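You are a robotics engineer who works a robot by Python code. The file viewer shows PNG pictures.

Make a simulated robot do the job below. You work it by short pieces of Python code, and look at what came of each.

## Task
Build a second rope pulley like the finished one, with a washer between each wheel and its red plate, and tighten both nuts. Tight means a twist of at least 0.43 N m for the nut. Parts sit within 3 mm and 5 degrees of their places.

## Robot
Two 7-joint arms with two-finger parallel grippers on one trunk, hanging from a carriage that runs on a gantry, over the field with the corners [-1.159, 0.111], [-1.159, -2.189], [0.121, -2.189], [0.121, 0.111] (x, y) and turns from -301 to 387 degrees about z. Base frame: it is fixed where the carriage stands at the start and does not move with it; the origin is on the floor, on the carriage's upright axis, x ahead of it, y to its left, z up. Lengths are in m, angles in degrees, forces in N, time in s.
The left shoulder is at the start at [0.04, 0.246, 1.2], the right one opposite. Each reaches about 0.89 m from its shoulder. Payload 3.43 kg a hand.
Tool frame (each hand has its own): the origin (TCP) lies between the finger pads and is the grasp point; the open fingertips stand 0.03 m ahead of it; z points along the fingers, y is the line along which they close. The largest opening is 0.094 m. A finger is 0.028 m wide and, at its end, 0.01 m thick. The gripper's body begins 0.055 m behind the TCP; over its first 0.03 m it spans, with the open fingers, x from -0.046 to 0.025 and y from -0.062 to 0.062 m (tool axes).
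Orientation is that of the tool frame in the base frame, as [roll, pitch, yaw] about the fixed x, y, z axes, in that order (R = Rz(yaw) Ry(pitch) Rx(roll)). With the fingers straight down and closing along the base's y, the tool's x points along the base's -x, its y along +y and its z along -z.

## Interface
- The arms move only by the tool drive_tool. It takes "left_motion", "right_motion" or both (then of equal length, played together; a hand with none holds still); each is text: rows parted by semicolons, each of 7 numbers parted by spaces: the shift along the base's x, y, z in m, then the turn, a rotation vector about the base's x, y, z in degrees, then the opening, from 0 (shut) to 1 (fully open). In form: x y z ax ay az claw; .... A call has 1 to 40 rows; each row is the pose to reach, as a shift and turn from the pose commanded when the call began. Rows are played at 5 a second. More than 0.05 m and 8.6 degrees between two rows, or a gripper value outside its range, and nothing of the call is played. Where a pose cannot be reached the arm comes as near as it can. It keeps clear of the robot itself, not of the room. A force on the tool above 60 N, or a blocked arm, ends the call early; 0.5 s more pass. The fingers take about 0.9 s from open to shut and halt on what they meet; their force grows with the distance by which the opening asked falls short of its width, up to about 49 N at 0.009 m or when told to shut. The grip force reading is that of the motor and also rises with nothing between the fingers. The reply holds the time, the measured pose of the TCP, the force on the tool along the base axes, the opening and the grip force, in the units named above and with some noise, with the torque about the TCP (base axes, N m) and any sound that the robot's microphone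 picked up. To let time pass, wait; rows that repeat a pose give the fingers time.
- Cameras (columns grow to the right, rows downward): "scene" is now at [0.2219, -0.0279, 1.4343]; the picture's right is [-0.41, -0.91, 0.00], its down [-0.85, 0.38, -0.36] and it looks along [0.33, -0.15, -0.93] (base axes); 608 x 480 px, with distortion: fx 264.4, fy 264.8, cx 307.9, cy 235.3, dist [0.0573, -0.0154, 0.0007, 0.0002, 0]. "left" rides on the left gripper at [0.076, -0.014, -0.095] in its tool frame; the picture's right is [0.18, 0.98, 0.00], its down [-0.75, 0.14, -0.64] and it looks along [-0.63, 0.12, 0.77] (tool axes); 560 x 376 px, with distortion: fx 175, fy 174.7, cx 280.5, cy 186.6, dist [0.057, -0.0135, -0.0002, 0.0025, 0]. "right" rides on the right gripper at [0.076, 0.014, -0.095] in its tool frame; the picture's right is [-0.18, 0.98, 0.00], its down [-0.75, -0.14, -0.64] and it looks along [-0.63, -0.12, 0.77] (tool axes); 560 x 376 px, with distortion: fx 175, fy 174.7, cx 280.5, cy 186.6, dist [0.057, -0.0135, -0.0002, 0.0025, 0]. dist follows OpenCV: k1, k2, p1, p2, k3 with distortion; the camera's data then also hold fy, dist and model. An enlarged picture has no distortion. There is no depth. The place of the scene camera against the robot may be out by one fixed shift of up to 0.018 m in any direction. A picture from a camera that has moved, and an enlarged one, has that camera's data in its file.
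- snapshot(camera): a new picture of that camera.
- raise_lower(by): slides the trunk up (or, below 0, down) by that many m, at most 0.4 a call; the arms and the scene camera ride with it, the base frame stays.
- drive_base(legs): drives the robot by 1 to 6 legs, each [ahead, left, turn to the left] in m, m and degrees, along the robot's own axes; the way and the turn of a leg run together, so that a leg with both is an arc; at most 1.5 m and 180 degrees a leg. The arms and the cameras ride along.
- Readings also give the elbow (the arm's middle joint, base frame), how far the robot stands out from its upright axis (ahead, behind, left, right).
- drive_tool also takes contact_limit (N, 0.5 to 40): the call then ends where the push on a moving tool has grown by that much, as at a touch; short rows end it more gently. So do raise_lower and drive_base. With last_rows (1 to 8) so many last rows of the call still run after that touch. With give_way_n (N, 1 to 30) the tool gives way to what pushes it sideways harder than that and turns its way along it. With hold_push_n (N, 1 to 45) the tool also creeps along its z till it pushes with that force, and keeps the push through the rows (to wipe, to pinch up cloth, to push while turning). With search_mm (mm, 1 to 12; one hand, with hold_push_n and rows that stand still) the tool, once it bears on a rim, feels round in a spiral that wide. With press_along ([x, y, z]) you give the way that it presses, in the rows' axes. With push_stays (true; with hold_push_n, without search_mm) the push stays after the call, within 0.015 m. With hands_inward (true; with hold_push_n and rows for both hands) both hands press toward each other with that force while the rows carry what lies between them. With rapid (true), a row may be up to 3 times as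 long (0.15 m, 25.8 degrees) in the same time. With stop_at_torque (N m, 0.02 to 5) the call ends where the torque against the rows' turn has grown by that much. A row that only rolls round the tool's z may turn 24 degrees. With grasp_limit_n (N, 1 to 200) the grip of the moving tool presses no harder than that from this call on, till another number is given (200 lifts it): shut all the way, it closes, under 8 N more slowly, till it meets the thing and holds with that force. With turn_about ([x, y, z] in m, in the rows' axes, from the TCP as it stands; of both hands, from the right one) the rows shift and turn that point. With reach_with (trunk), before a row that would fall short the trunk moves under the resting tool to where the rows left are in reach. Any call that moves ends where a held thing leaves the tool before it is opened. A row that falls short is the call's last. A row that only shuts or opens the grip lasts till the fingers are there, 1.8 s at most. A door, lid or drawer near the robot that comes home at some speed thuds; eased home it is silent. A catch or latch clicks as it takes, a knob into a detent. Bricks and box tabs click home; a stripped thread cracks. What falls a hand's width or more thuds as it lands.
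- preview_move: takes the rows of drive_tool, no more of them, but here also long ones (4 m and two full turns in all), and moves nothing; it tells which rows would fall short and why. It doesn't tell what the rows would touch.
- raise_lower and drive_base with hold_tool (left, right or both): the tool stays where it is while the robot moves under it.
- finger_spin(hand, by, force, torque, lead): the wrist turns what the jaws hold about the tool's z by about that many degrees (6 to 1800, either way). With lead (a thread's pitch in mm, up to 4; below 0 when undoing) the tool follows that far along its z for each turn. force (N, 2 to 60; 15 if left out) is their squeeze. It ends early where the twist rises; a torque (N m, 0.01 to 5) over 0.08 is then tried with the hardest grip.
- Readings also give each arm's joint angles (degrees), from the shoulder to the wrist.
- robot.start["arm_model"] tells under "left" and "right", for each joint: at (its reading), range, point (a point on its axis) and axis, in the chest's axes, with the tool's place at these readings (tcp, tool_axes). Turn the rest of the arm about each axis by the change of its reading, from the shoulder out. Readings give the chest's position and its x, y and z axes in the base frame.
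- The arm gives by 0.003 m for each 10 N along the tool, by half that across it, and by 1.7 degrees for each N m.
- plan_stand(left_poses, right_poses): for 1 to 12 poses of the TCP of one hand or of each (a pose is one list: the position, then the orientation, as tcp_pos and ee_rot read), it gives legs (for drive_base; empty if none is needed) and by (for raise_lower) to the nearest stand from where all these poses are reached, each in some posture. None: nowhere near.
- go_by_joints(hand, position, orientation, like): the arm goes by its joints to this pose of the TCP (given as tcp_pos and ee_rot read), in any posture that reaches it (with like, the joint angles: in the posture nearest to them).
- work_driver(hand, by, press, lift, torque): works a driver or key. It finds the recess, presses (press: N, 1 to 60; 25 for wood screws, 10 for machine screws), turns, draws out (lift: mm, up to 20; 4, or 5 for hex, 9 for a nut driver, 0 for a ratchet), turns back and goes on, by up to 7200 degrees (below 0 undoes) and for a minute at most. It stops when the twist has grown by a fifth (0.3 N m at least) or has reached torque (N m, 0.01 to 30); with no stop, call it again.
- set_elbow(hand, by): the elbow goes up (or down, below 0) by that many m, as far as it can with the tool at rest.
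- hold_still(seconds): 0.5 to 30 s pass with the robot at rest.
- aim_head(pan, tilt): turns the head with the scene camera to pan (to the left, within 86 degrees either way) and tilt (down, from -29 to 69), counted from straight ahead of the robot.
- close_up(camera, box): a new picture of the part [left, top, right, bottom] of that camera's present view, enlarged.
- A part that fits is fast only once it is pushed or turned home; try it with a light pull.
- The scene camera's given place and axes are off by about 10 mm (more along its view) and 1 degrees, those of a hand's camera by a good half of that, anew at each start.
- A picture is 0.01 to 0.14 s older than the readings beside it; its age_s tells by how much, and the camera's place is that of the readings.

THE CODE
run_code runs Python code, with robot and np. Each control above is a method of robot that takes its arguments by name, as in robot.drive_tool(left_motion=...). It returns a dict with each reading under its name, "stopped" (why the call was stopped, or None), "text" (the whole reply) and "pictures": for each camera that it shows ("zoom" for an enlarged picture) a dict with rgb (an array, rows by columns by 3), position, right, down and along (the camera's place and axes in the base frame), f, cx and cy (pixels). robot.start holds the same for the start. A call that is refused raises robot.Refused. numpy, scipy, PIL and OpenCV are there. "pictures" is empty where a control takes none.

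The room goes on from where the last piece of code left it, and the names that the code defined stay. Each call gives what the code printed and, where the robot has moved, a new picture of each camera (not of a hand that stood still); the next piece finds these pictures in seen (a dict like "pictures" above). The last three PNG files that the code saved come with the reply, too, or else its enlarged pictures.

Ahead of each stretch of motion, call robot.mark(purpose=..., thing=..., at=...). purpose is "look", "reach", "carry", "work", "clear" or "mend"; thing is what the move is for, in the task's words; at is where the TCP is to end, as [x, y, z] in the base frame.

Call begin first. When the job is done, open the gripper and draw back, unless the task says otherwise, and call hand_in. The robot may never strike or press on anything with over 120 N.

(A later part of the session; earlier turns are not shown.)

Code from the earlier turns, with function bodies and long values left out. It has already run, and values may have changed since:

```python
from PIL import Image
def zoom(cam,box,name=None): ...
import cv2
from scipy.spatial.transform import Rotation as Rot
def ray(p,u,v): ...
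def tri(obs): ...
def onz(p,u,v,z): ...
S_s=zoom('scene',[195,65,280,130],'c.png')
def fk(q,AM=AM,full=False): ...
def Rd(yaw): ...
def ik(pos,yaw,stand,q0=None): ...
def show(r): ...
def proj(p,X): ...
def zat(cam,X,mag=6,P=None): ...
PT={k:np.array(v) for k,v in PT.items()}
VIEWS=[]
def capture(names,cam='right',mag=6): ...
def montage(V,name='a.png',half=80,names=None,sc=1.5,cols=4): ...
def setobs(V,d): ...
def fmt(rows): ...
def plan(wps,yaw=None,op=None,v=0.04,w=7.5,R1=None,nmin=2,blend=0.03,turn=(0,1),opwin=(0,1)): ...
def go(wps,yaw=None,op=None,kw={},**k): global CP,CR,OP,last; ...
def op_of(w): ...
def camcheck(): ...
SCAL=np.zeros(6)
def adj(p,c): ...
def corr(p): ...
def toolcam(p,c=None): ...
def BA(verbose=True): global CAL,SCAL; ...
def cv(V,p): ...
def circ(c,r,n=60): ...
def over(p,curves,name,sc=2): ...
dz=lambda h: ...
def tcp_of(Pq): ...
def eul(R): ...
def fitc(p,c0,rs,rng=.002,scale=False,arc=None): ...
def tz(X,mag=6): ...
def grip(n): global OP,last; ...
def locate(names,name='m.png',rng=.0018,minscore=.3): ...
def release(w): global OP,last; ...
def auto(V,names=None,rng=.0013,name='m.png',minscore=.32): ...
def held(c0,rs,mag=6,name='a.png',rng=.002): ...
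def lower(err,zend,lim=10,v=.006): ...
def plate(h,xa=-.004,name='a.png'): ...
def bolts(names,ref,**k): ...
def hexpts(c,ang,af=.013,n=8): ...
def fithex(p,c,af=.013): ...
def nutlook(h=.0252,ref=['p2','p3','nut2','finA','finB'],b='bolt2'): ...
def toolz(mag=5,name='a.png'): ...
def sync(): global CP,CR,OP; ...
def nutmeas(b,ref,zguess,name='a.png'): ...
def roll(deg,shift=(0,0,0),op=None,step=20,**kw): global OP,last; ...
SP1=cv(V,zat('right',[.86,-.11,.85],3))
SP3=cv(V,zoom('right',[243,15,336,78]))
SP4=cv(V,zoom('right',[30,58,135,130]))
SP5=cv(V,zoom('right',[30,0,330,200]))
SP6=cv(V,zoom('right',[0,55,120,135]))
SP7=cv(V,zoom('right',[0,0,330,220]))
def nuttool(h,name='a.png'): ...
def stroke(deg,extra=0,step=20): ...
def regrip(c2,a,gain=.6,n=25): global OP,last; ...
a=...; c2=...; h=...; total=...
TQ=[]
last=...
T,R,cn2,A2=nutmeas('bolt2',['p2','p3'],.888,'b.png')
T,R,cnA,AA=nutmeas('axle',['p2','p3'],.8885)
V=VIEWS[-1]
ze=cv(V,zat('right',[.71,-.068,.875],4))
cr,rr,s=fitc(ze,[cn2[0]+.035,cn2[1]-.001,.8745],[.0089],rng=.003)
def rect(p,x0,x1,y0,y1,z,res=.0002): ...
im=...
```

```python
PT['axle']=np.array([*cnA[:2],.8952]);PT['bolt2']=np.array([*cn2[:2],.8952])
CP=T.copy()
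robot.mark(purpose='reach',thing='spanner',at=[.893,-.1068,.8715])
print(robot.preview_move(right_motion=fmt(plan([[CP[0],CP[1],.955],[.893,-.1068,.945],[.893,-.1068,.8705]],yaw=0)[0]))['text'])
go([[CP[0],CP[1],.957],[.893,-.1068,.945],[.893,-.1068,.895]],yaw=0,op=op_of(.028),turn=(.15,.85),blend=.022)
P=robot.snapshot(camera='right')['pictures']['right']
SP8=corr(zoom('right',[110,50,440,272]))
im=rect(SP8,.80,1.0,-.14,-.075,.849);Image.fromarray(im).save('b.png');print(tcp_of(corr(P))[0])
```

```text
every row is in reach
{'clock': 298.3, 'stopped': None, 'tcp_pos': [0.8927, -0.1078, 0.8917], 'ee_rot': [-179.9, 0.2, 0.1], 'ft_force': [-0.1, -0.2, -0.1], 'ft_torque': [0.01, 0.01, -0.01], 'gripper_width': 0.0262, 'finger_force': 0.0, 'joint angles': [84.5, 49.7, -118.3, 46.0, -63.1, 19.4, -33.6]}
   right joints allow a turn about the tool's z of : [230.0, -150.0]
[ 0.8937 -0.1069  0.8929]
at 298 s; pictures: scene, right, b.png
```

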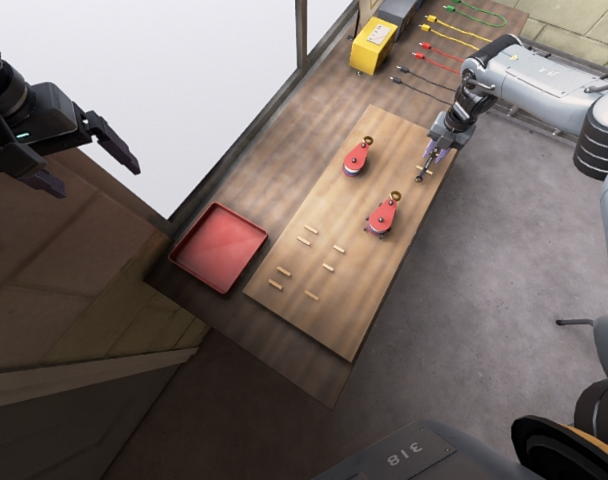

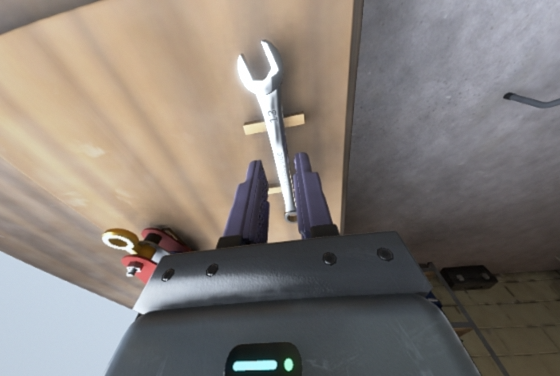

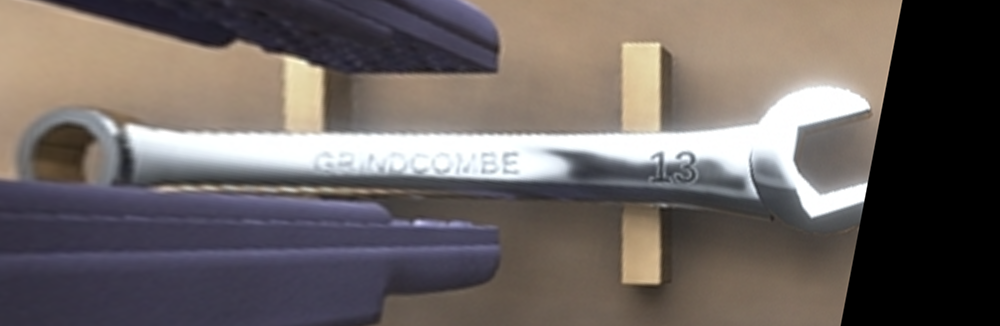

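```python
CP=np.array([.8935,-.1070,.8930])
go([[.893,-.1078,.884],[.893,-.1078,.8705]],yaw=-.8,v=.015)
zs0=tz([.072,0,.021],3)
grip(200);SPICK=(CP.copy(),last['right_tcp_pos'],last['right_ee_rot'])
zs=tz([.072,0,.021],3)
im=np.hstack([rect(zs0,.05,.095,-.0225,.0225,.021,.0001),rect(zs,.05,.095,-.0225,.0225,.021,.0001)]);Image.fromarray(im).save('b.png')
print(tcp_of(corr(robot.snapshot(camera='right')['pictures']['right']))[0])
```

```text
{'clock': 299.1, 'stopped': None, 'tcp_pos': [0.8929, -0.1072, 0.8726], 'ee_rot': [180.0, 0.3, -0.8], 'ft_force': [-0.4, 0.8, 0.1], 'ft_torque': [0.03, 0.01, 0.02], 'gripper_width': 0.0262, 'finger_force': 0.0, 'joint angles': [81.4, 48.2, -118.0, 43.3, -61.0, 20.2, -32.7]}
   right joints allow a turn about the tool's z of : [230.0, -150.0]
{'clock': 299.9, 'stopped': None, 'tcp_pos': [0.8931, -0.1073, 0.8727], 'ee_rot': [180.0, 0.3, -0.8], 'ft_force': [-1.3, -0.2, 0.3], 'ft_torque': [-0.03, -0.02, -0.01], 'gripper_width': 0.0128, 'finger_force': 48.8, 'joint angles': [81.4, 48.2, -118.0, 43.4, -61.0, 20.1, -32.7]}
   left_mean force : [0.11, -0.02, 0.08]
   right_mean force : [0.1, -0.16, -0.28]
   right joints allow a turn about the tool's z of : [230.0, -150.0]
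[ 0.8919 -0.1075  0.8721]
at 300 s; pictures: scene, right, b.png
```

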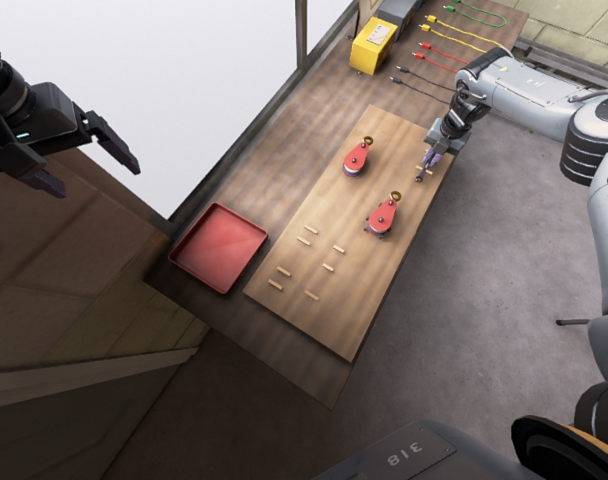

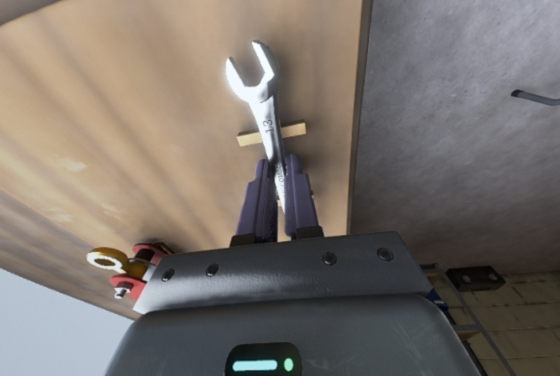

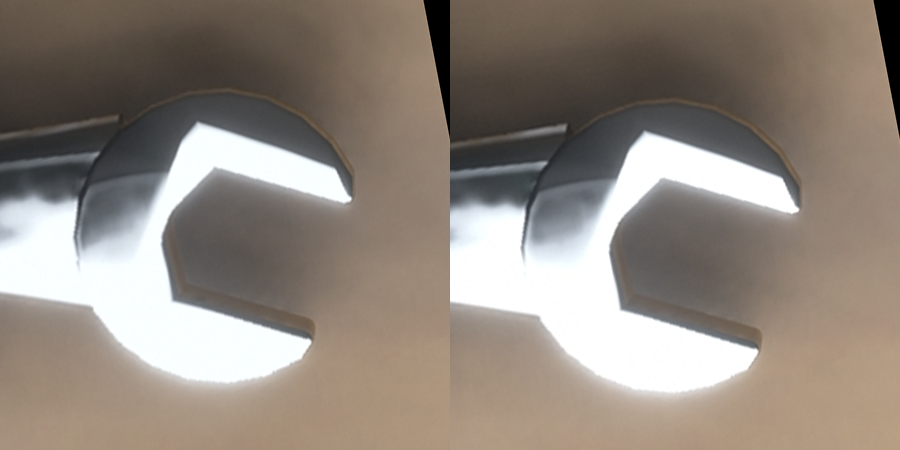

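```python
J=np.array([.0736,-.0032,.0228]);JA=14.7
def u2(a): return np.array([np.cos(np.radians(a)),np.sin(np.radians(a)),0])
def sp_pose(nut,jd,back,z):
    yaw=jd-JA;p=np.array(nut)-u2(jd)*back-Rd(yaw)@J;p[2]=z;return p,yaw
p,yaw=sp_pose(cn2,111.7,.021,.9155);print(p,yaw)
robot.mark(purpose='carry',thing='spanner',at=[float(x) for x in sp_pose(cn2,111.7,0,.9115)[0]])
CP=np.array([.8925,-.1076,.8712]);CR=Rot.from_euler('xyz',[180,.15,-.8],degrees=True).as_matrix()
go([[CP[0],CP[1],.945],[p[0],p[1],.95],p],yaw=yaw,turn=(.12,.9),blend=.025,w=8.4)
def splook(b,ref,name='a.png'):
    T,R,V=locate(ref,rng=.0025)
    z=tz([.085,-.005,.025],2.8)
    n=R.T@(PT[b]-T);nt=n+dz(.0073 if b=='bolt2' else .0065)
    a,c2,s=max((fithex(z,nt+[dx,dy,0]) for dx in(-.001,0,.001) for dy in(-.001,0,.001)),key=lambda t:t[2])
    d=c2-J;e=u2(-JA);lat=np.array([-e[1],e[0],0])
    print('nut in tool',(c2*1000).round(1),'score',round(s,2),'along',round(1000*d@e,1),'lateral(tool +y)',round(1000*d@lat,1),'flat vs jaw (tool deg)',round((a-(90-JA)+30)%60-30,1),'world hex',round((eul(R)[2]-a)%60,1))
    over(z,[hexpts(c2,a),hexpts(J,90-JA)],name,2)
    return T,R,c2,a
T,R,c2,a=splook('bolt2',['p2','p3','p4','p1','axle'])
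```

```text
[ 0.6968 -0.1601  0.9155] 97.0
{'clock': 304.6, 'stopped': None, 'tcp_pos': [0.6982, -0.1597, 0.9166], 'ee_rot': [179.9, -0.2, 96.9], 'ft_force': [-0.3, -0.4, -0.9], 'ft_torque': [0.02, -0.03, -0.02], 'gripper_width': 0.0128, 'finger_force': 49.0, 'joint angles': [99.6, 75.9, -124.4, 108.8, -65.2, -5.6, -101.2]}
   right joints allow a turn about the tool's z of : [270.0, -70.0]
view 40 ['p2', 'p3', 'axle']
p2 [2.5 2.5] [3.48] 0.05 DROP | p3 [-0.3  0.3] [3.45] 0.42  | axle [-0.6  0.5] [3.02] 0.49  | 
res {'p3': 0.4, 'axle': 0.4} TCP [ 0.6985 -0.1584  0.9167] [179.99  -0.06  96.77] CP [ 0.6968 -0.1601  0.9155]
nut in tool [ 92.2 -10.7  28.9] score 0.65 along 19.9 lateral(tool +y) -2.5 flat vs jaw (tool deg) -0.1 world hex 21.6
at 305 s; pictures: scene, right, m.png, a.png
```

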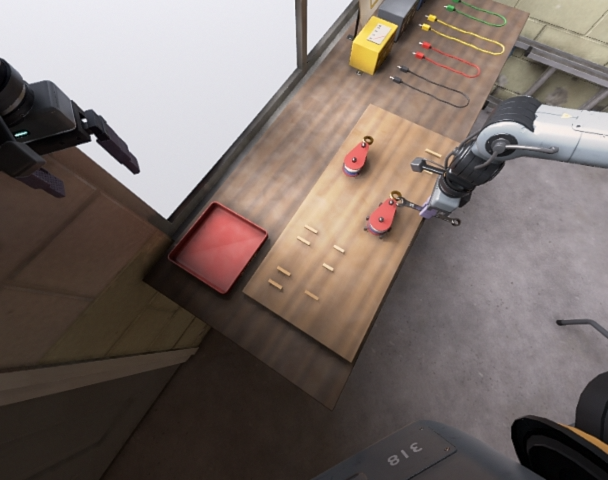

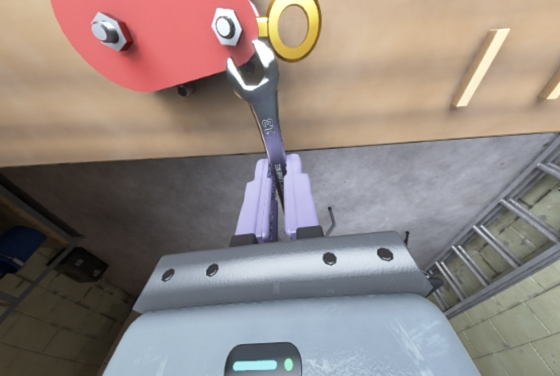

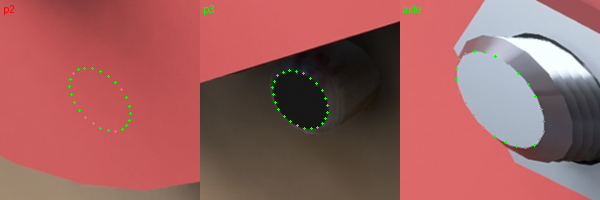

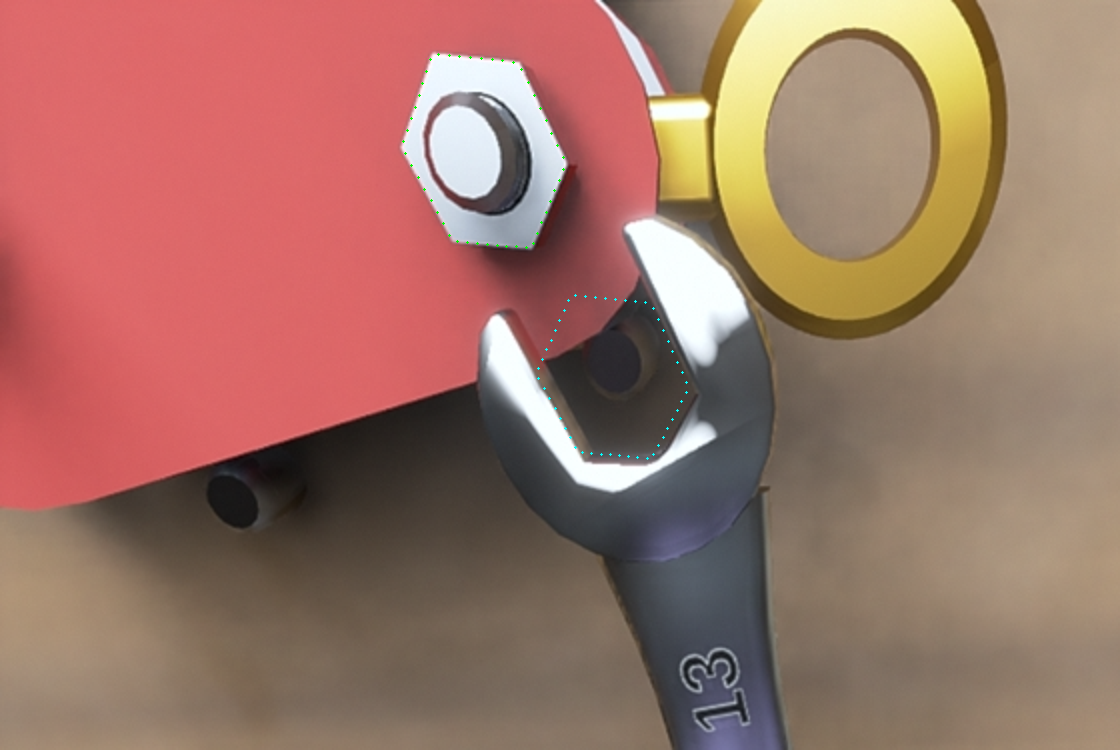

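```python
robot.mark(purpose='work',thing='nut',at=[float(x) for x in sp_pose(cn2,111.7,0,.912)[0]])
def slide(T,R,c2,dzz,gain=.9,dyaw=0):
    global CP,CR
    d=c2-J;e=u2(-JA);lat=np.array([-e[1],e[0],0])
    CP=T.copy();CR=Rd(eul(R)[2]);p1=CP+CR@(lat*(d@lat-.0002)*gain+e*.002)-dz(dzz);p2=p1+CR@(e*(d@e-.002))
    r=go([p1,p2],v=.003,blend=.002,kw=dict(contact_limit=7))
    return r
slide(T,R,c2,.0047)
T,R,c2,a=splook('bolt2',['p3','p4','axle'])
```

```text
{'clock': 307.0, 'stopped': None, 'tcp_pos': [0.6877, -0.1426, 0.9124], 'ee_rot': [179.8, -0.2, 97.0], 'ft_force': [0.1, 0.1, -0.8], 'ft_torque': [0.02, -0.04, -0.05], 'gripper_width': 0.0128, 'finger_force': 49.3, 'joint angles': [98.1, 72.9, -123.8, 108.9, -64.3, -6.0, -98.3]}
   right joints allow a turn about the tool's z of : [270.0, -70.0]
view 41 ['p3', 'axle']
p3 [-0.  -0.5] [3.38] 0.3 DROP | axle [-1.3 -0.5] [2.98] 0.36  | 
res {'axle': 0.2} TCP [ 0.6888 -0.142   0.9115] [179.81  -0.07  96.97] CP [ 0.689  -0.1408  0.912 ]
nut in tool [76.2 -3.1 23.7] score 0.51 along 2.5 lateral(tool +y) 0.7 flat vs jaw (tool deg) -1.2 world hex 22.8
at 307 s; pictures: scene, right, m.png, a.png
```

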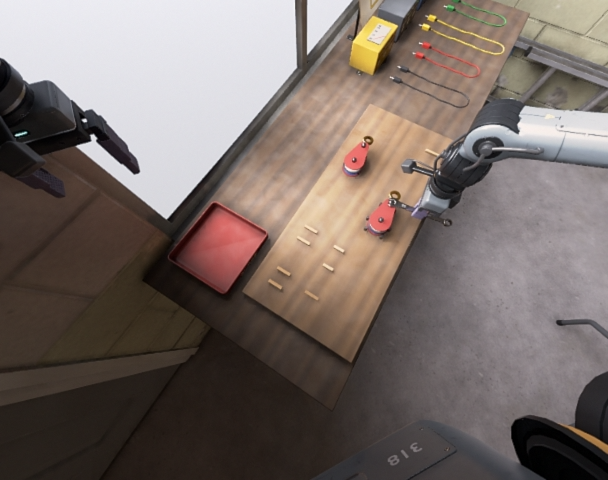

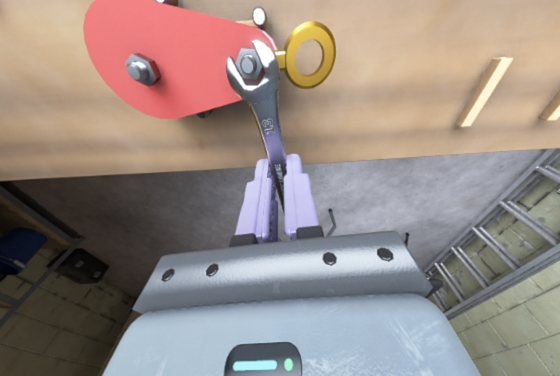

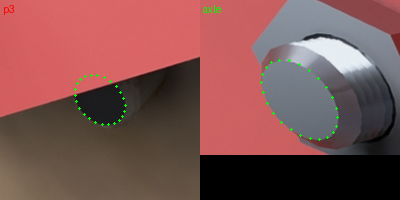

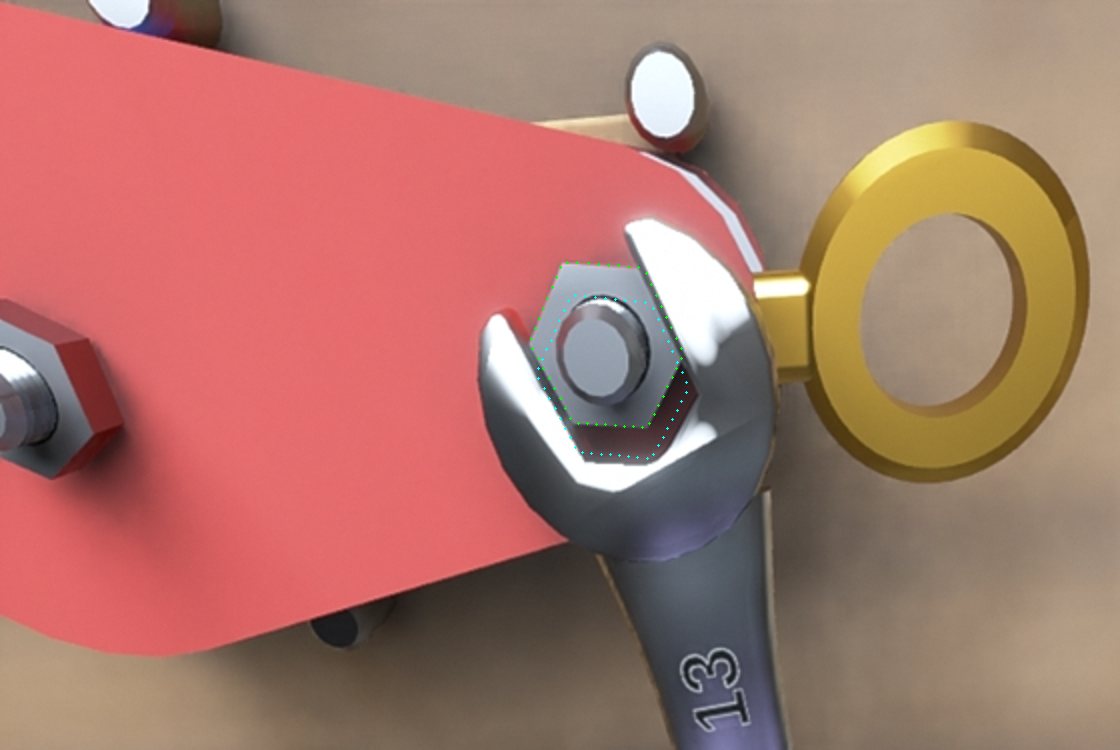

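```python
def nut_torque(r,Jt):
    F=np.array(r.get('right_mean force',r['right_ft_force']));v=Rd(r['right_ee_rot'][2])@Jt
    return r['right_ft_torque'][2]+np.cross(-v,F)[2]
def turn(deg,Jt,push=0,hold=0,n=3):
    global last
    Rw=Rd(last['right_ee_rot'][2]);s=Rw@u2(-JA)*push
    rows=[[*(s*(i+1)/n),0,0,deg*(i+1)/n,0] for i in range(n)];rows+=[rows[-1]]*hold
    last=robot.drive_tool(right_motion=fmt(rows),turn_about=[float(x) for x in Rw@Jt])
    t=nut_torque(last,Jt)
    print(last['right_ee_rot'][2],'T',round(t,3),'F',last['right_ft_force'],last.get('right_mean force'),'tq',last['right_ft_torque'],last['right_gripper_width'],last['stopped'],{k:last[k] for k in last if k not in robot.start and 'mean' not in k and 'allow' not in k})
    return t
Jt=J+u2(-JA)*.0005
t=turn(-4,Jt,push=.0018)
for k in range(5):
    t=turn(-3,Jt)
    if t>.5 or np.linalg.norm(last['right_ft_force'])>10 or last['right_gripper_width']>.0135: break
T,R,c2,a=splook('bolt2',['p3','p4','axle'])
```

```text
93.6 T 0.33 F [1.1, -5.1, 1.1] None tq [-0.11, -0.11, 0.29] 0.0128 None {}
91.7 T 1.078 F [4.7, -3.6, -0.6] None tq [-0.29, -0.11, 0.75] 0.0129 None {}
view 42 ['p3', 'axle']
p3 [-1.1 -0.1] [3.37] 0.28 DROP | axle [2.5 0.2] [3.07] 0.26 DROP | 
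res {} TCP [ 0.6807 -0.1425  0.9139] [179.9    0.62  91.68] CP [ 0.689  -0.1408  0.912 ]
nut in tool [74.  -2.2 25.2] score 0.34 along 0.1 lateral(tool +y) 1.0 flat vs jaw (tool deg) -4.0 world hex 20.4
at 309 s; pictures: scene, right, m.png, a.png
```

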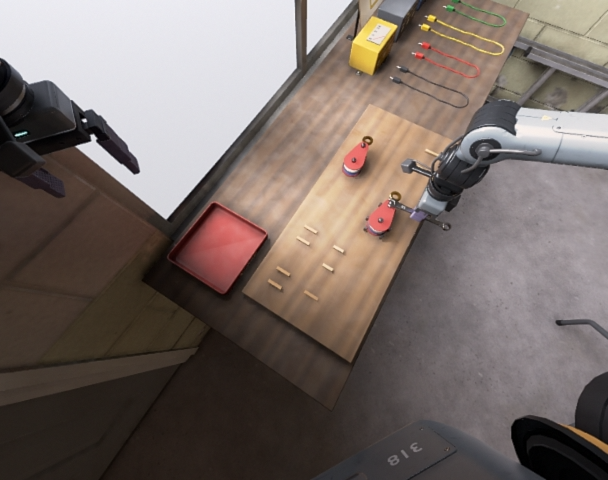

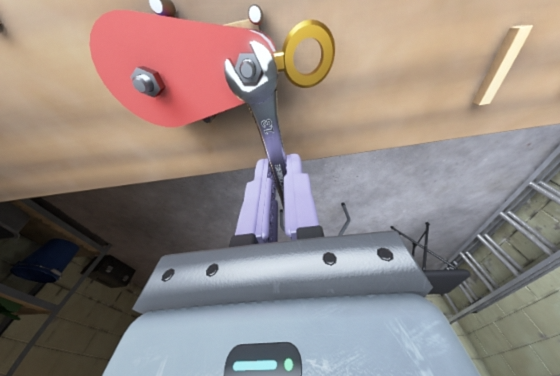

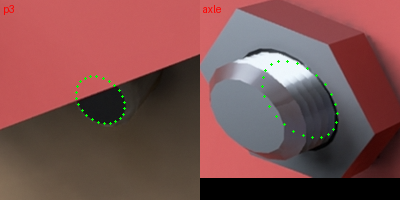

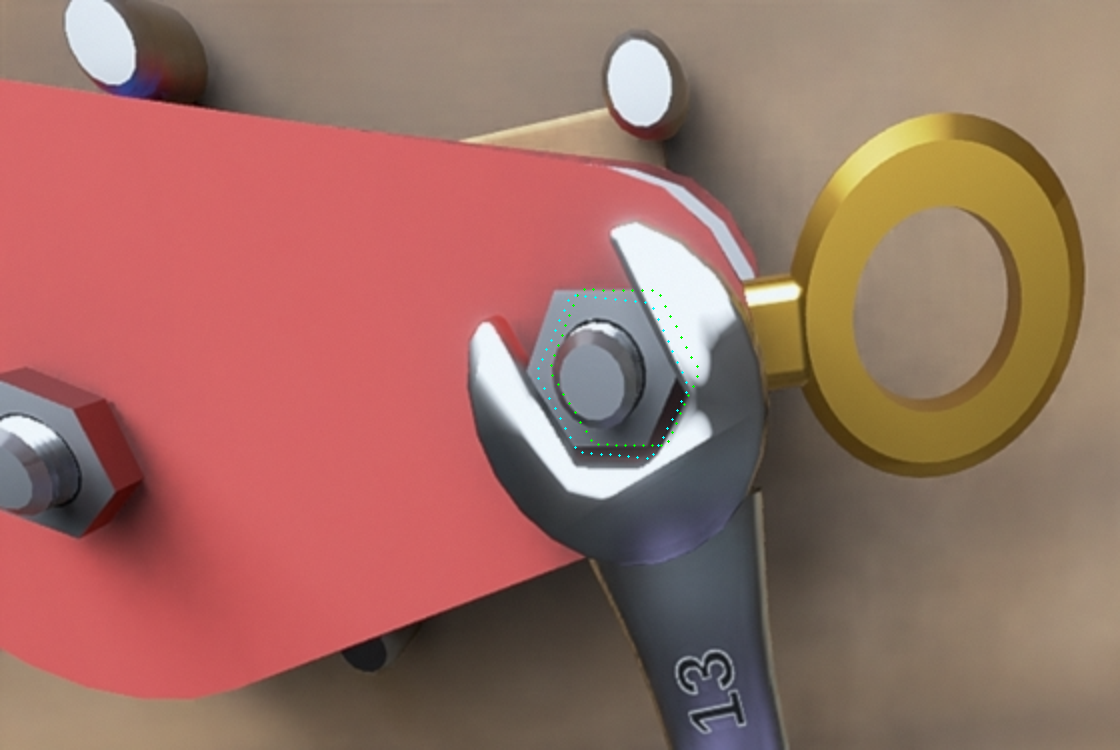

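```python
VIEWS.pop()
t=turn(4.5,Jt,push=-.001)
T,R,c2,a=splook('bolt2',['p3','p4','axle'])
print(last['text'][-300:])
```

```text
94.4 T -0.103 F [0.0, -0.3, -0.8] None tq [-0.01, 0.0, -0.1] 0.0128 None {}
view 42 ['p3', 'axle']
p3 [-0.1 -0.4] [3.39] 0.3 DROP | axle [-1.6 -0.2] [2.99] 0.35  | 
res {'axle': 0.2} TCP [ 0.6856 -0.1409  0.9125] [179.93  -0.08  94.37] CP [ 0.689  -0.1408  0.912 ]
nut in tool [74.4 -3.1 24.7] score 0.43 along 0.7 lateral(tool +y) 0.3 flat vs jaw (tool deg) -4.5 world hex 23.5
, -80.0]
trunk travel left (down, up): [-0.618, 0.163]
robot x, y, heading: [0.1158, -0.2086, 54.8]
stands out: [0.608, 0.094, 0.426, 0.638]
chest position: [0.1166, -0.2081, 1.3053]
chest axes: [[0.5774, 0.8165, 0.0001], [-0.8165, 0.5774, -0.0001], [-0.0001, 0.0, 1.0]]
head pan, tilt: [-24.3, 68.8]
at 310 s; pictures: scene, m.png, a.png
```

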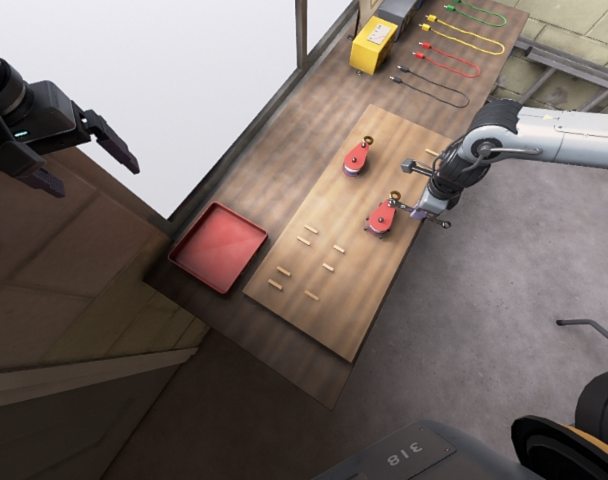

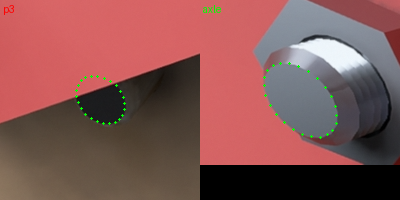

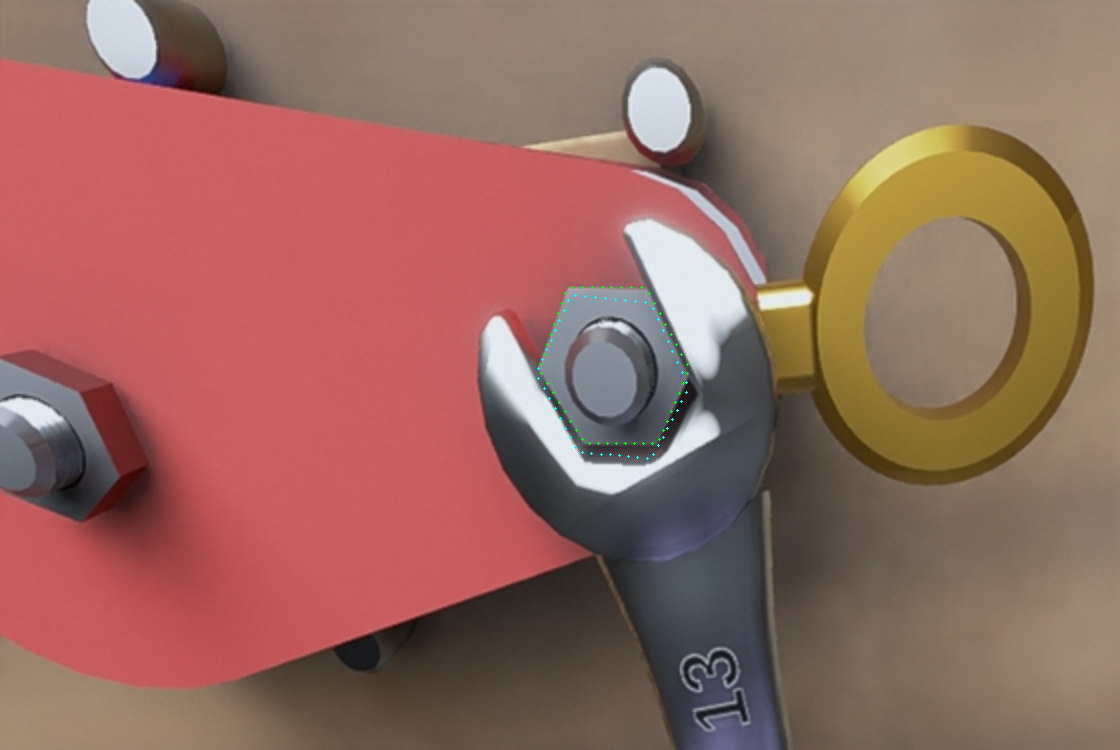

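```python
V=VIEWS[-1]
def both(V,name='a.png'):
    out={};ims=[]
    for b,h in(('bolt2',.0073),('axle',.0065)):
        z=cv(V,zat('right',PT[b]-dz(.004),4,cv(V,V['P'])))
        a,c2,s=max((fithex(z,PT[b]+[dx,dy,-h]) for dx in(-.001,0,.001) for dy in(-.001,0,.001)),key=lambda t:t[2])
        out[b]=(c2,a);print(b,c2,round(a,1),round(s,2));ims.append(np.array(over(z,[hexpts(c2,a),circ(c2+dz(h),.003)],None,1)))
    Image.fromarray(np.hstack(ims)).save(name)
    d=np.degrees(np.arctan2(*(out['bolt2'][0]-out['axle'][0])[1::-1]));print('pulley',round(d,2),'rel',round(out['bolt2'][1]-d,1),round((out['axle'][1]-d)%60,1))
    return out
o=both(V)
```

```text
bolt2 [ 0.6769 -0.067   0.8879] 23.7 0.49
axle [ 0.6169 -0.0665  0.8887] 60.0 0.48
pulley -0.45 rel 24.2 0.4
at 310 s; pictures: a.png
```

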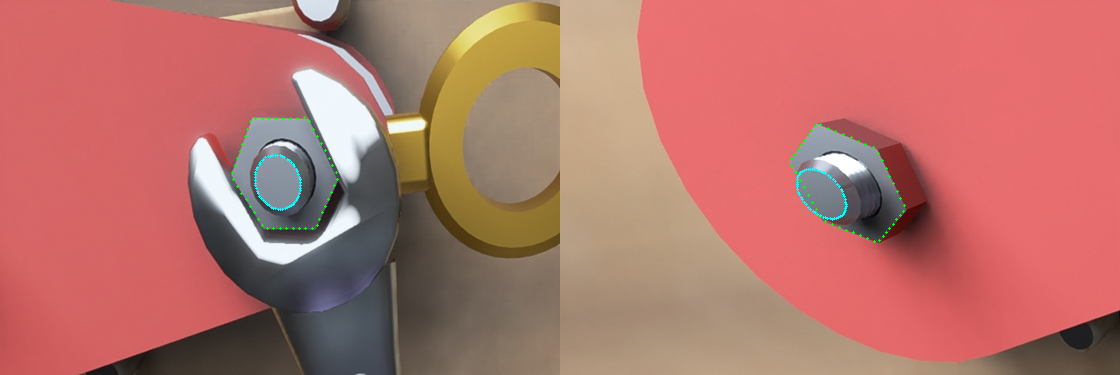

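```python
t=turn(2.5,Jt,push=-.0005)
T,R,c2,a=splook('bolt2',['p3','p4','axle'])
```

```text
97.1 T 0.044 F [0.3, 1.0, 0.2] None tq [0.05, 0.0, 0.01] 0.0128 None {}
view 43 ['p3', 'axle']
p3 [ 0.2 -0.8] [3.35] 0.31 DROP | axle [-1.1 -0.7] [2.98] 0.36  | 
res {'axle': 0.2} TCP [ 0.6889 -0.1412  0.9115] [179.86  -0.13  97.08] CP [ 0.689  -0.1408  0.912 ]
nut in tool [72.4 -2.9 23.8] score 0.5 along -1.3 lateral(tool +y) -0.0 flat vs jaw (tool deg) -0.6 world hex 22.4
at 311 s; pictures: scene, right, m.png, a.png
```

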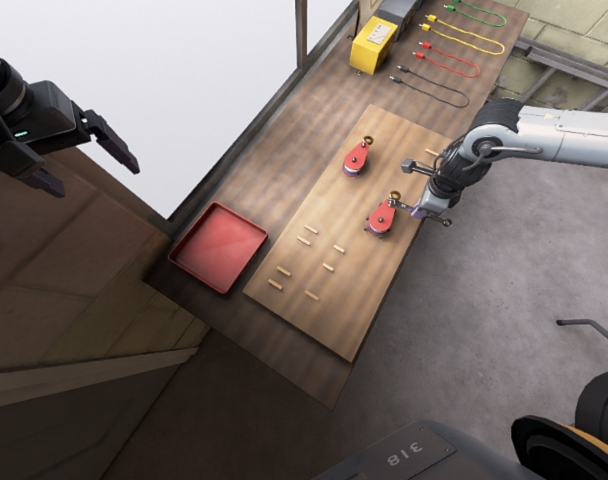

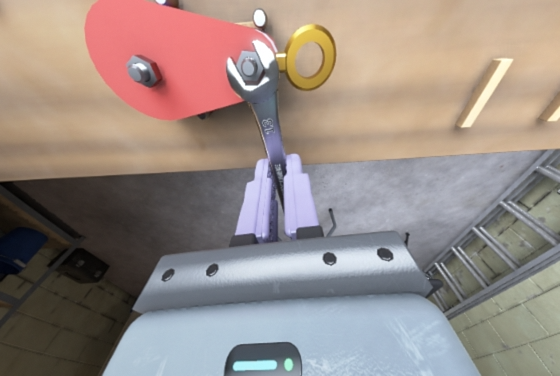

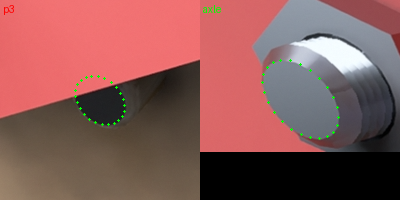

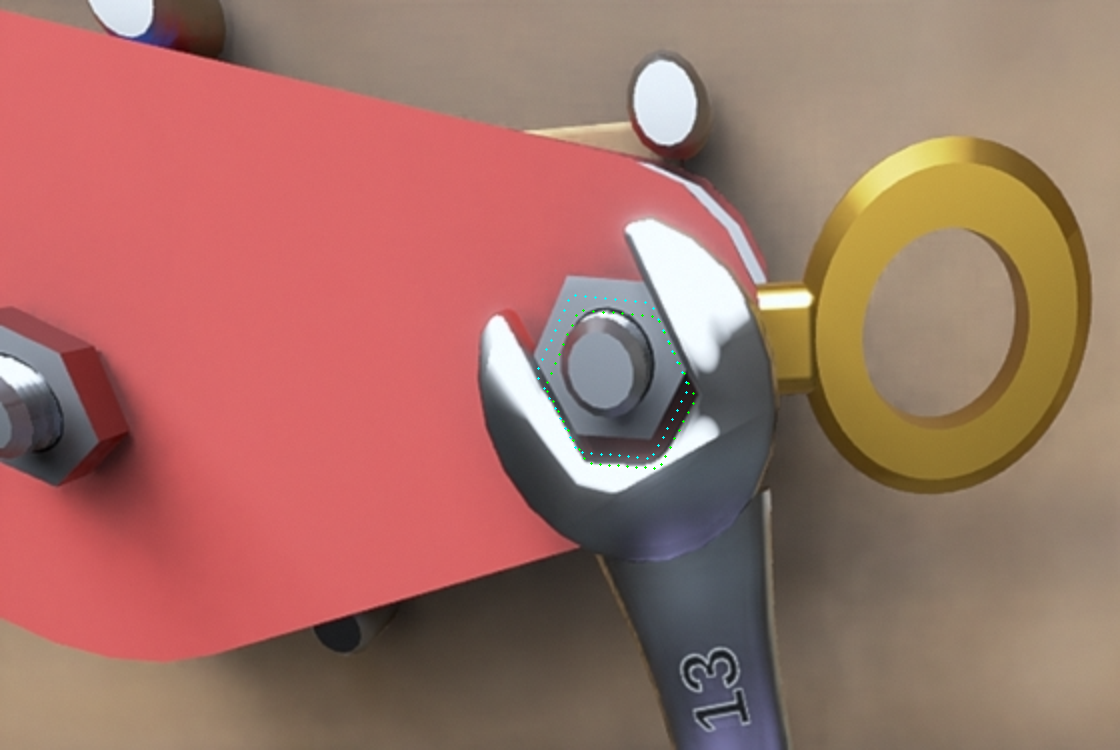

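```python
CP=T.copy();CR=Rd(97.1)
p,yaw=sp_pose(o['axle'][0],90.3,.021,.915);print(p,yaw)
robot.mark(purpose='carry',thing='spanner',at=[float(x) for x in sp_pose(o['axle'][0],90.3,0,.9125)[0]])
p1=CP-u2(112.5)*.028+dz(.003)
go([p1,p-u2(90)*.006,p],yaw=yaw,v=.009,turn=(.25,.9),blend=.007,kw=dict(contact_limit=8))
T,R,c2,a=splook('axle',['p3','p4','p2','p1','bolt2'])
o=both(VIEWS[-1],'b.png')
```

```text
[ 0.6018 -0.1596  0.915 ] 75.6
{'clock': 316.5, 'stopped': None, 'tcp_pos': [0.6018, -0.1603, 0.9153], 'ee_rot': [-179.9, 0.0, 75.6], 'ft_force': [0.1, 0.4, -0.3], 'ft_torque': [-0.03, 0.04, -0.03], 'gripper_width': 0.0128, 'finger_force': 49.3, 'joint angles': [96.4, 75.1, -123.6, 125.2, -66.1, -13.9, -64.4]}
   right joints allow a turn about the tool's z of : [230.0, -110.0]
view 44 ['p3', 'p2']
p3 [2.5 2.7] [3.62] 0.23 DROP | p2 [ 1.5 -0.4] [3.15] 0.24 DROP | 
res {} TCP [ 0.6019 -0.1601  0.9155] [-179.87   -0.03   75.64] CP [ 0.6018 -0.1596  0.915 ]
nut in tool [93.9 -9.3 26.9] score 0.68 along 21.2 lateral(tool +y) -0.8 flat vs jaw (tool deg) 0.6 world hex 59.7
Traceback (most recent call last):
  File "code78", line 8, in <module>
    o=both(VIEWS[-1],'b.png')
  File "code76", line 6, in both
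    z=cv(V,zat('right',PT[b]-dz(.004),4,cv(V,V['P'])))
  File "code13", line 5, in cv
    def cv(V,p): return adj(p,(CAL if V['cam']=='right' else SCAL)+V.get('d',0))
                        ~~~^^^^^^^^^^^^^^^^^^^^^^^^^^^^^^^^^^^^^^^^^^^^^^^^^^^^^
  File "code12", line 13, in adj
    A=np.c_[p['right'],p['down'],p['along']];q=dict(p)
            ~^^^^^^^^^
TypeError: 'NoneType' object is not subscriptable
at 317 s; pictures: scene, right, m.png, a.png
```

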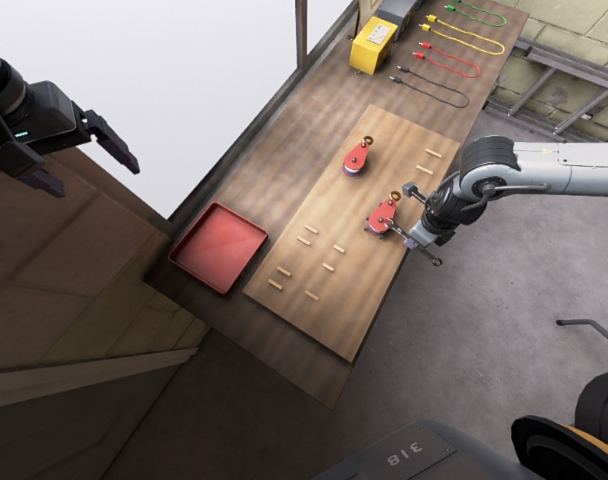

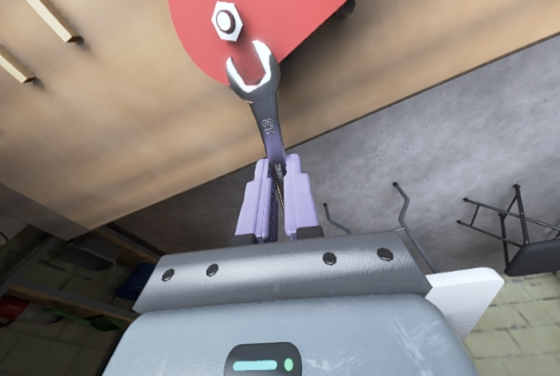

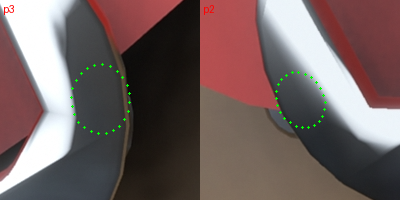

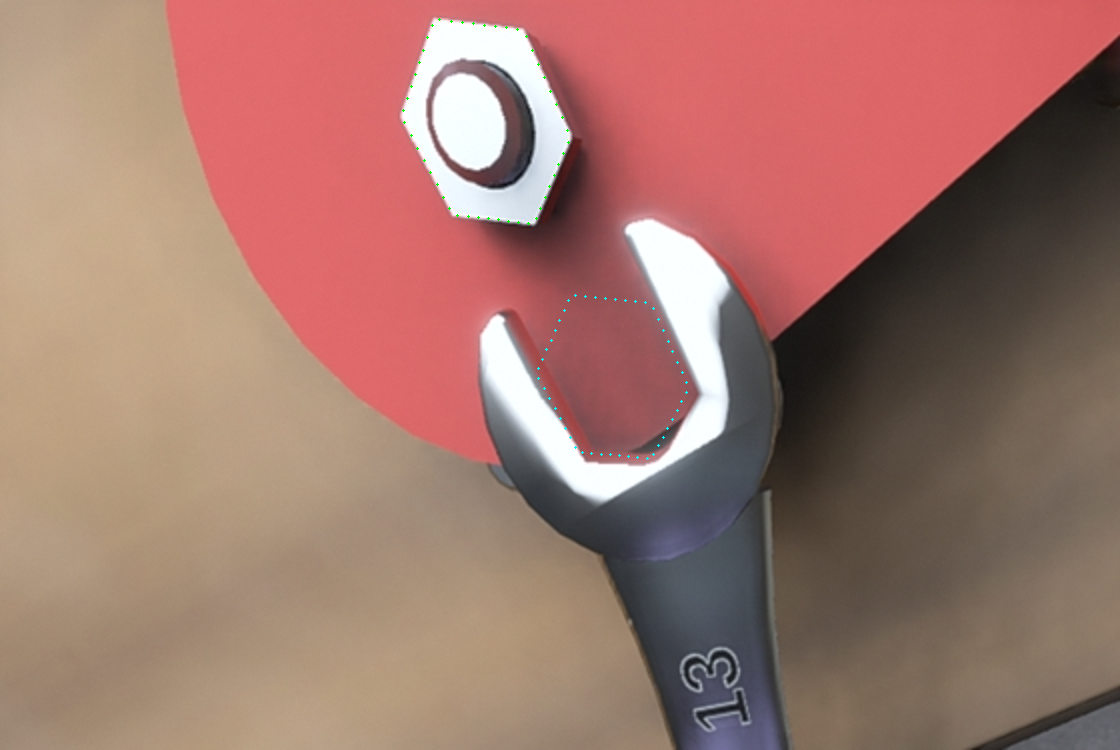

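```python
VIEWS.pop()
robot.mark(purpose='work',thing='nut',at=[float(x) for x in sp_pose(o['axle'][0],85,0,.9125)[0]])
slide(T,R,c2,.003,gain=.7)
T,R,c2,a=splook('axle',['p3','p4','p2','p1','bolt2'])
```

```text
{'clock': 318.7, 'stopped': "stopped in row 9 (right hand): the force on the tool changed by as much as was asked; the commanded pose now lies on the row's line, as far along as the tool got", 'tcp_pos': [0.6006, -0.1507, 0.9143], 'ee_rot': [-179.9, 0.0, 75.5], 'ft_force': [-0.7, -4.5, 2.1], 'ft_torque': [0.01, -0.01, -0.02], 'gripper_width': 0.0128, 'finger_force': 49.3, 'joint angles': [95.5, 72.8, -122.9, 124.1, -65.6, -13.6, -63.0]}
   right joints allow a turn about the tool's z of : [230.0, -110.0]
   stopped in row 9 (right hand) : the force on the tool changed by as much as was asked; the commanded pose now lies on the row's line, as far along as the tool got
view 44 ['p3', 'p2']
p3 [ 0.1 -0.6] [3.66] 0.28 DROP | p2 [3. 1.] [3.38] 0.24 DROP | 
res {} TCP [ 0.6004 -0.1498  0.9141] [-179.85    0.02   75.38] CP [ 0.6006 -0.1507  0.9143]
nut in tool [85.3 -6.1 25.3] score 0.38 along 12.0 lateral(tool +y) 0.1 flat vs jaw (tool deg) -4.9 world hex 5.0
at 319 s; pictures: scene, right, m.png, a.png
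```

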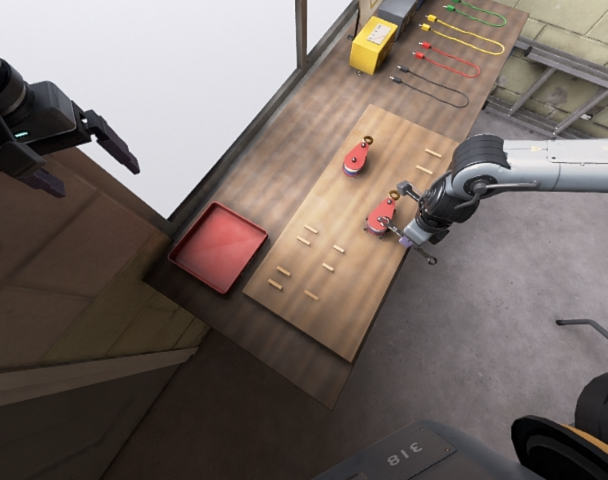

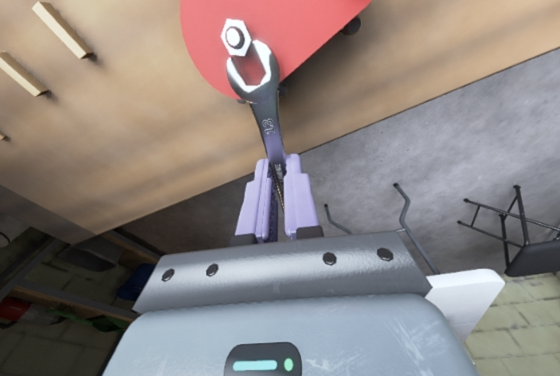

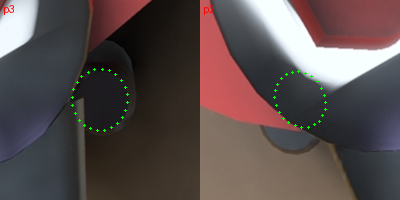

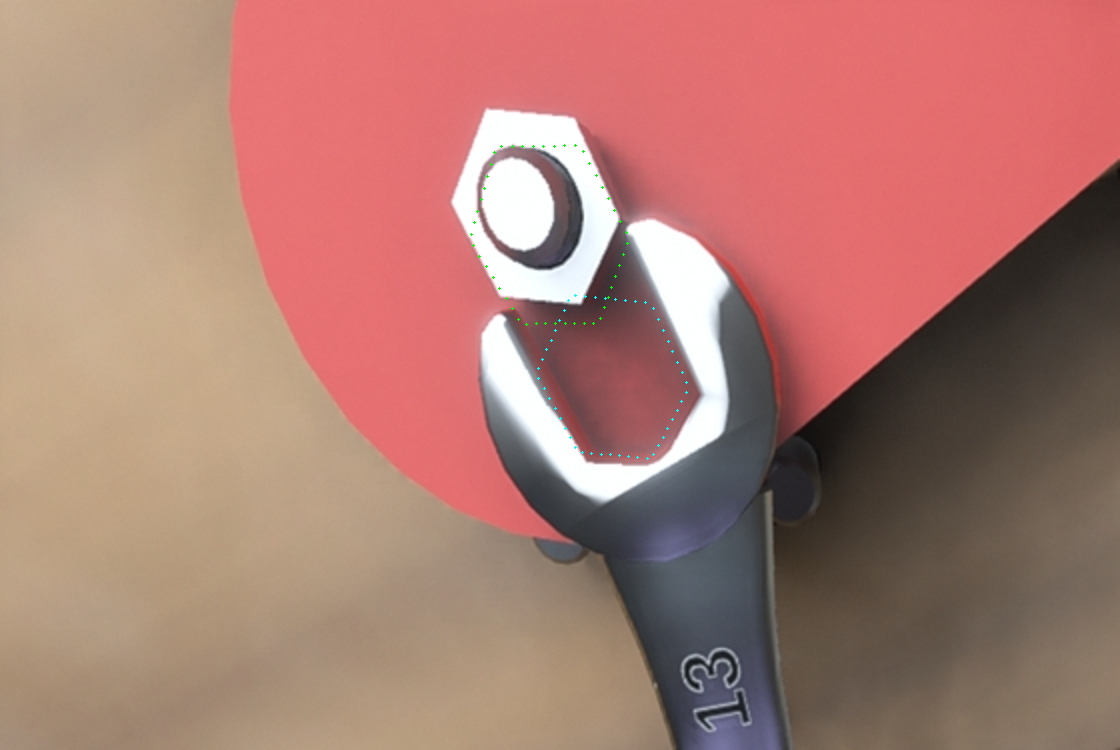

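```python
VIEWS.pop()
def nutrel(guess,name='a.png'):
    z=tz([.082,-.005,.025],3.5)
    a,c2,s=max((fithex(z,np.array(guess)+[dx,dy,0]) for dx in(-.0015,0,.0015) for dy in(-.001,0,.001)),key=lambda t:t[2])
    d=c2-J;e=u2(-JA);lat=np.array([-e[1],e[0],0])
    print('nut in tool',(c2*1000).round(1),'score',round(s,2),'along',round(1000*d@e,1),'lateral',round(1000*d@lat,2),'flat vs jaw',round((a-(90-JA)+30)%60-30,1))
    # rectified along the jaw
    us=np.arange(-.012,.028,.00005);vs=np.arange(-.015,.015,.00005);U,W=np.meshgrid(us,vs)
    X=J+U.reshape(-1,1)*e+W.reshape(-1,1)*lat;uv=proj(z,X).astype(np.float32)
    im=cv2.remap(z['rgb'],uv[:,0].reshape(U.shape),uv[:,1].reshape(U.shape),cv2.INTER_CUBIC)
    for v in(170,430): im[v,::4]=(0,255,0)
    Image.fromarray(im).save(name);return c2,a
nutrel([.087,-.007,.0253],'b.png')
robot.mark(purpose='mend',thing='spanner',at=[.6006,-.1537,.9135])
go([CP-u2(90)*.003],v=.002)
c2,a=nutrel([.088,-.007,.0253])
```

```text
nut in tool [87.4 -6.7 25.3] score 0.63 along 14.3 lateral 0.11 flat vs jaw 0.2
{'clock': 319.6, 'stopped': None, 'tcp_pos': [0.6005, -0.1512, 0.9129], 'ee_rot': [-179.9, -0.2, 75.7], 'ft_force': [-0.6, 0.4, -0.3], 'ft_torque': [-0.02, 0.02, 0.03], 'gripper_width': 0.0128, 'finger_force': 48.8, 'joint angles': [95.6, 73.4, -123.0, 124.3, -65.7, -13.7, -63.5]}
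   right joints allow a turn about the tool's z of : [230.0, -110.0]
nut in tool [85.6 -6.3 25.3] score 0.65 along 12.4 lateral 0.05 flat vs jaw 0.3
at 320 s; pictures: scene, b.png, a.png
```

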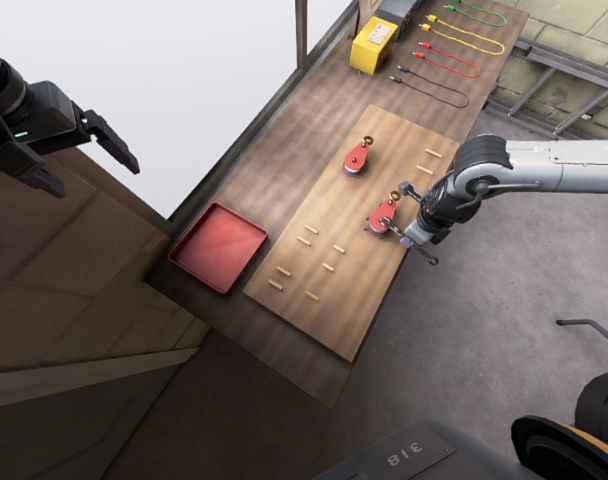

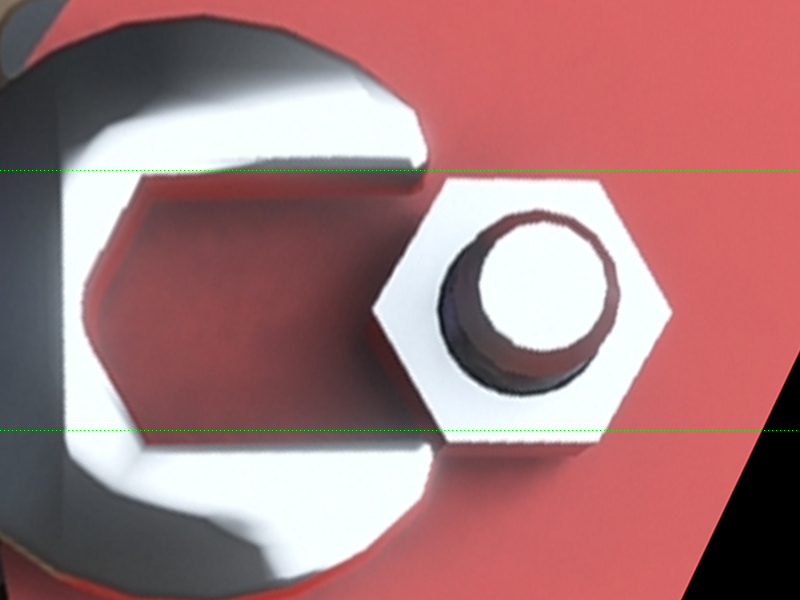

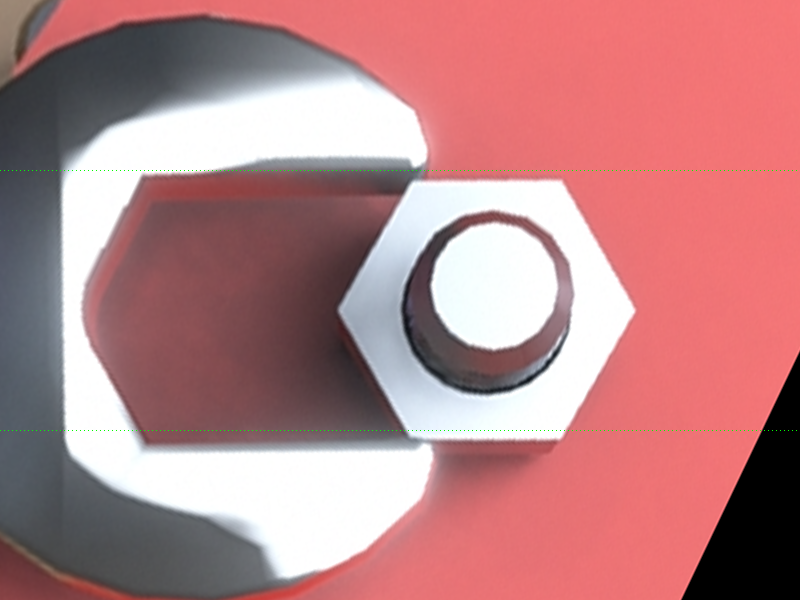

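```python
robot.mark(purpose='work',thing='nut',at=[.598,-.139,.913])
go([CP+u2(90.3)*.0125+dz(.0003)],v=.002,kw=dict(contact_limit=4))
c2,a=nutrel([.0755,-.0035,.0245])
```

```text
{'clock': 321.6, 'stopped': None, 'tcp_pos': [0.5994, -0.1402, 0.9119], 'ee_rot': [-179.9, -0.1, 75.7], 'ft_force': [-0.2, -0.2, -1.1], 'ft_torque': [-0.01, 0.0, 0.03], 'gripper_width': 0.0128, 'finger_force': 48.8, 'joint angles': [95.1, 71.0, -122.3, 123.0, -65.5, -13.1, -62.3]}
   right joints allow a turn about the tool's z of : [230.0, -110.0]
nut in tool [74.2 -3.1 24.5] score 0.51 along 0.6 lateral 0.2 flat vs jaw -0.2
at 322 s; pictures: scene, right, a.png
```

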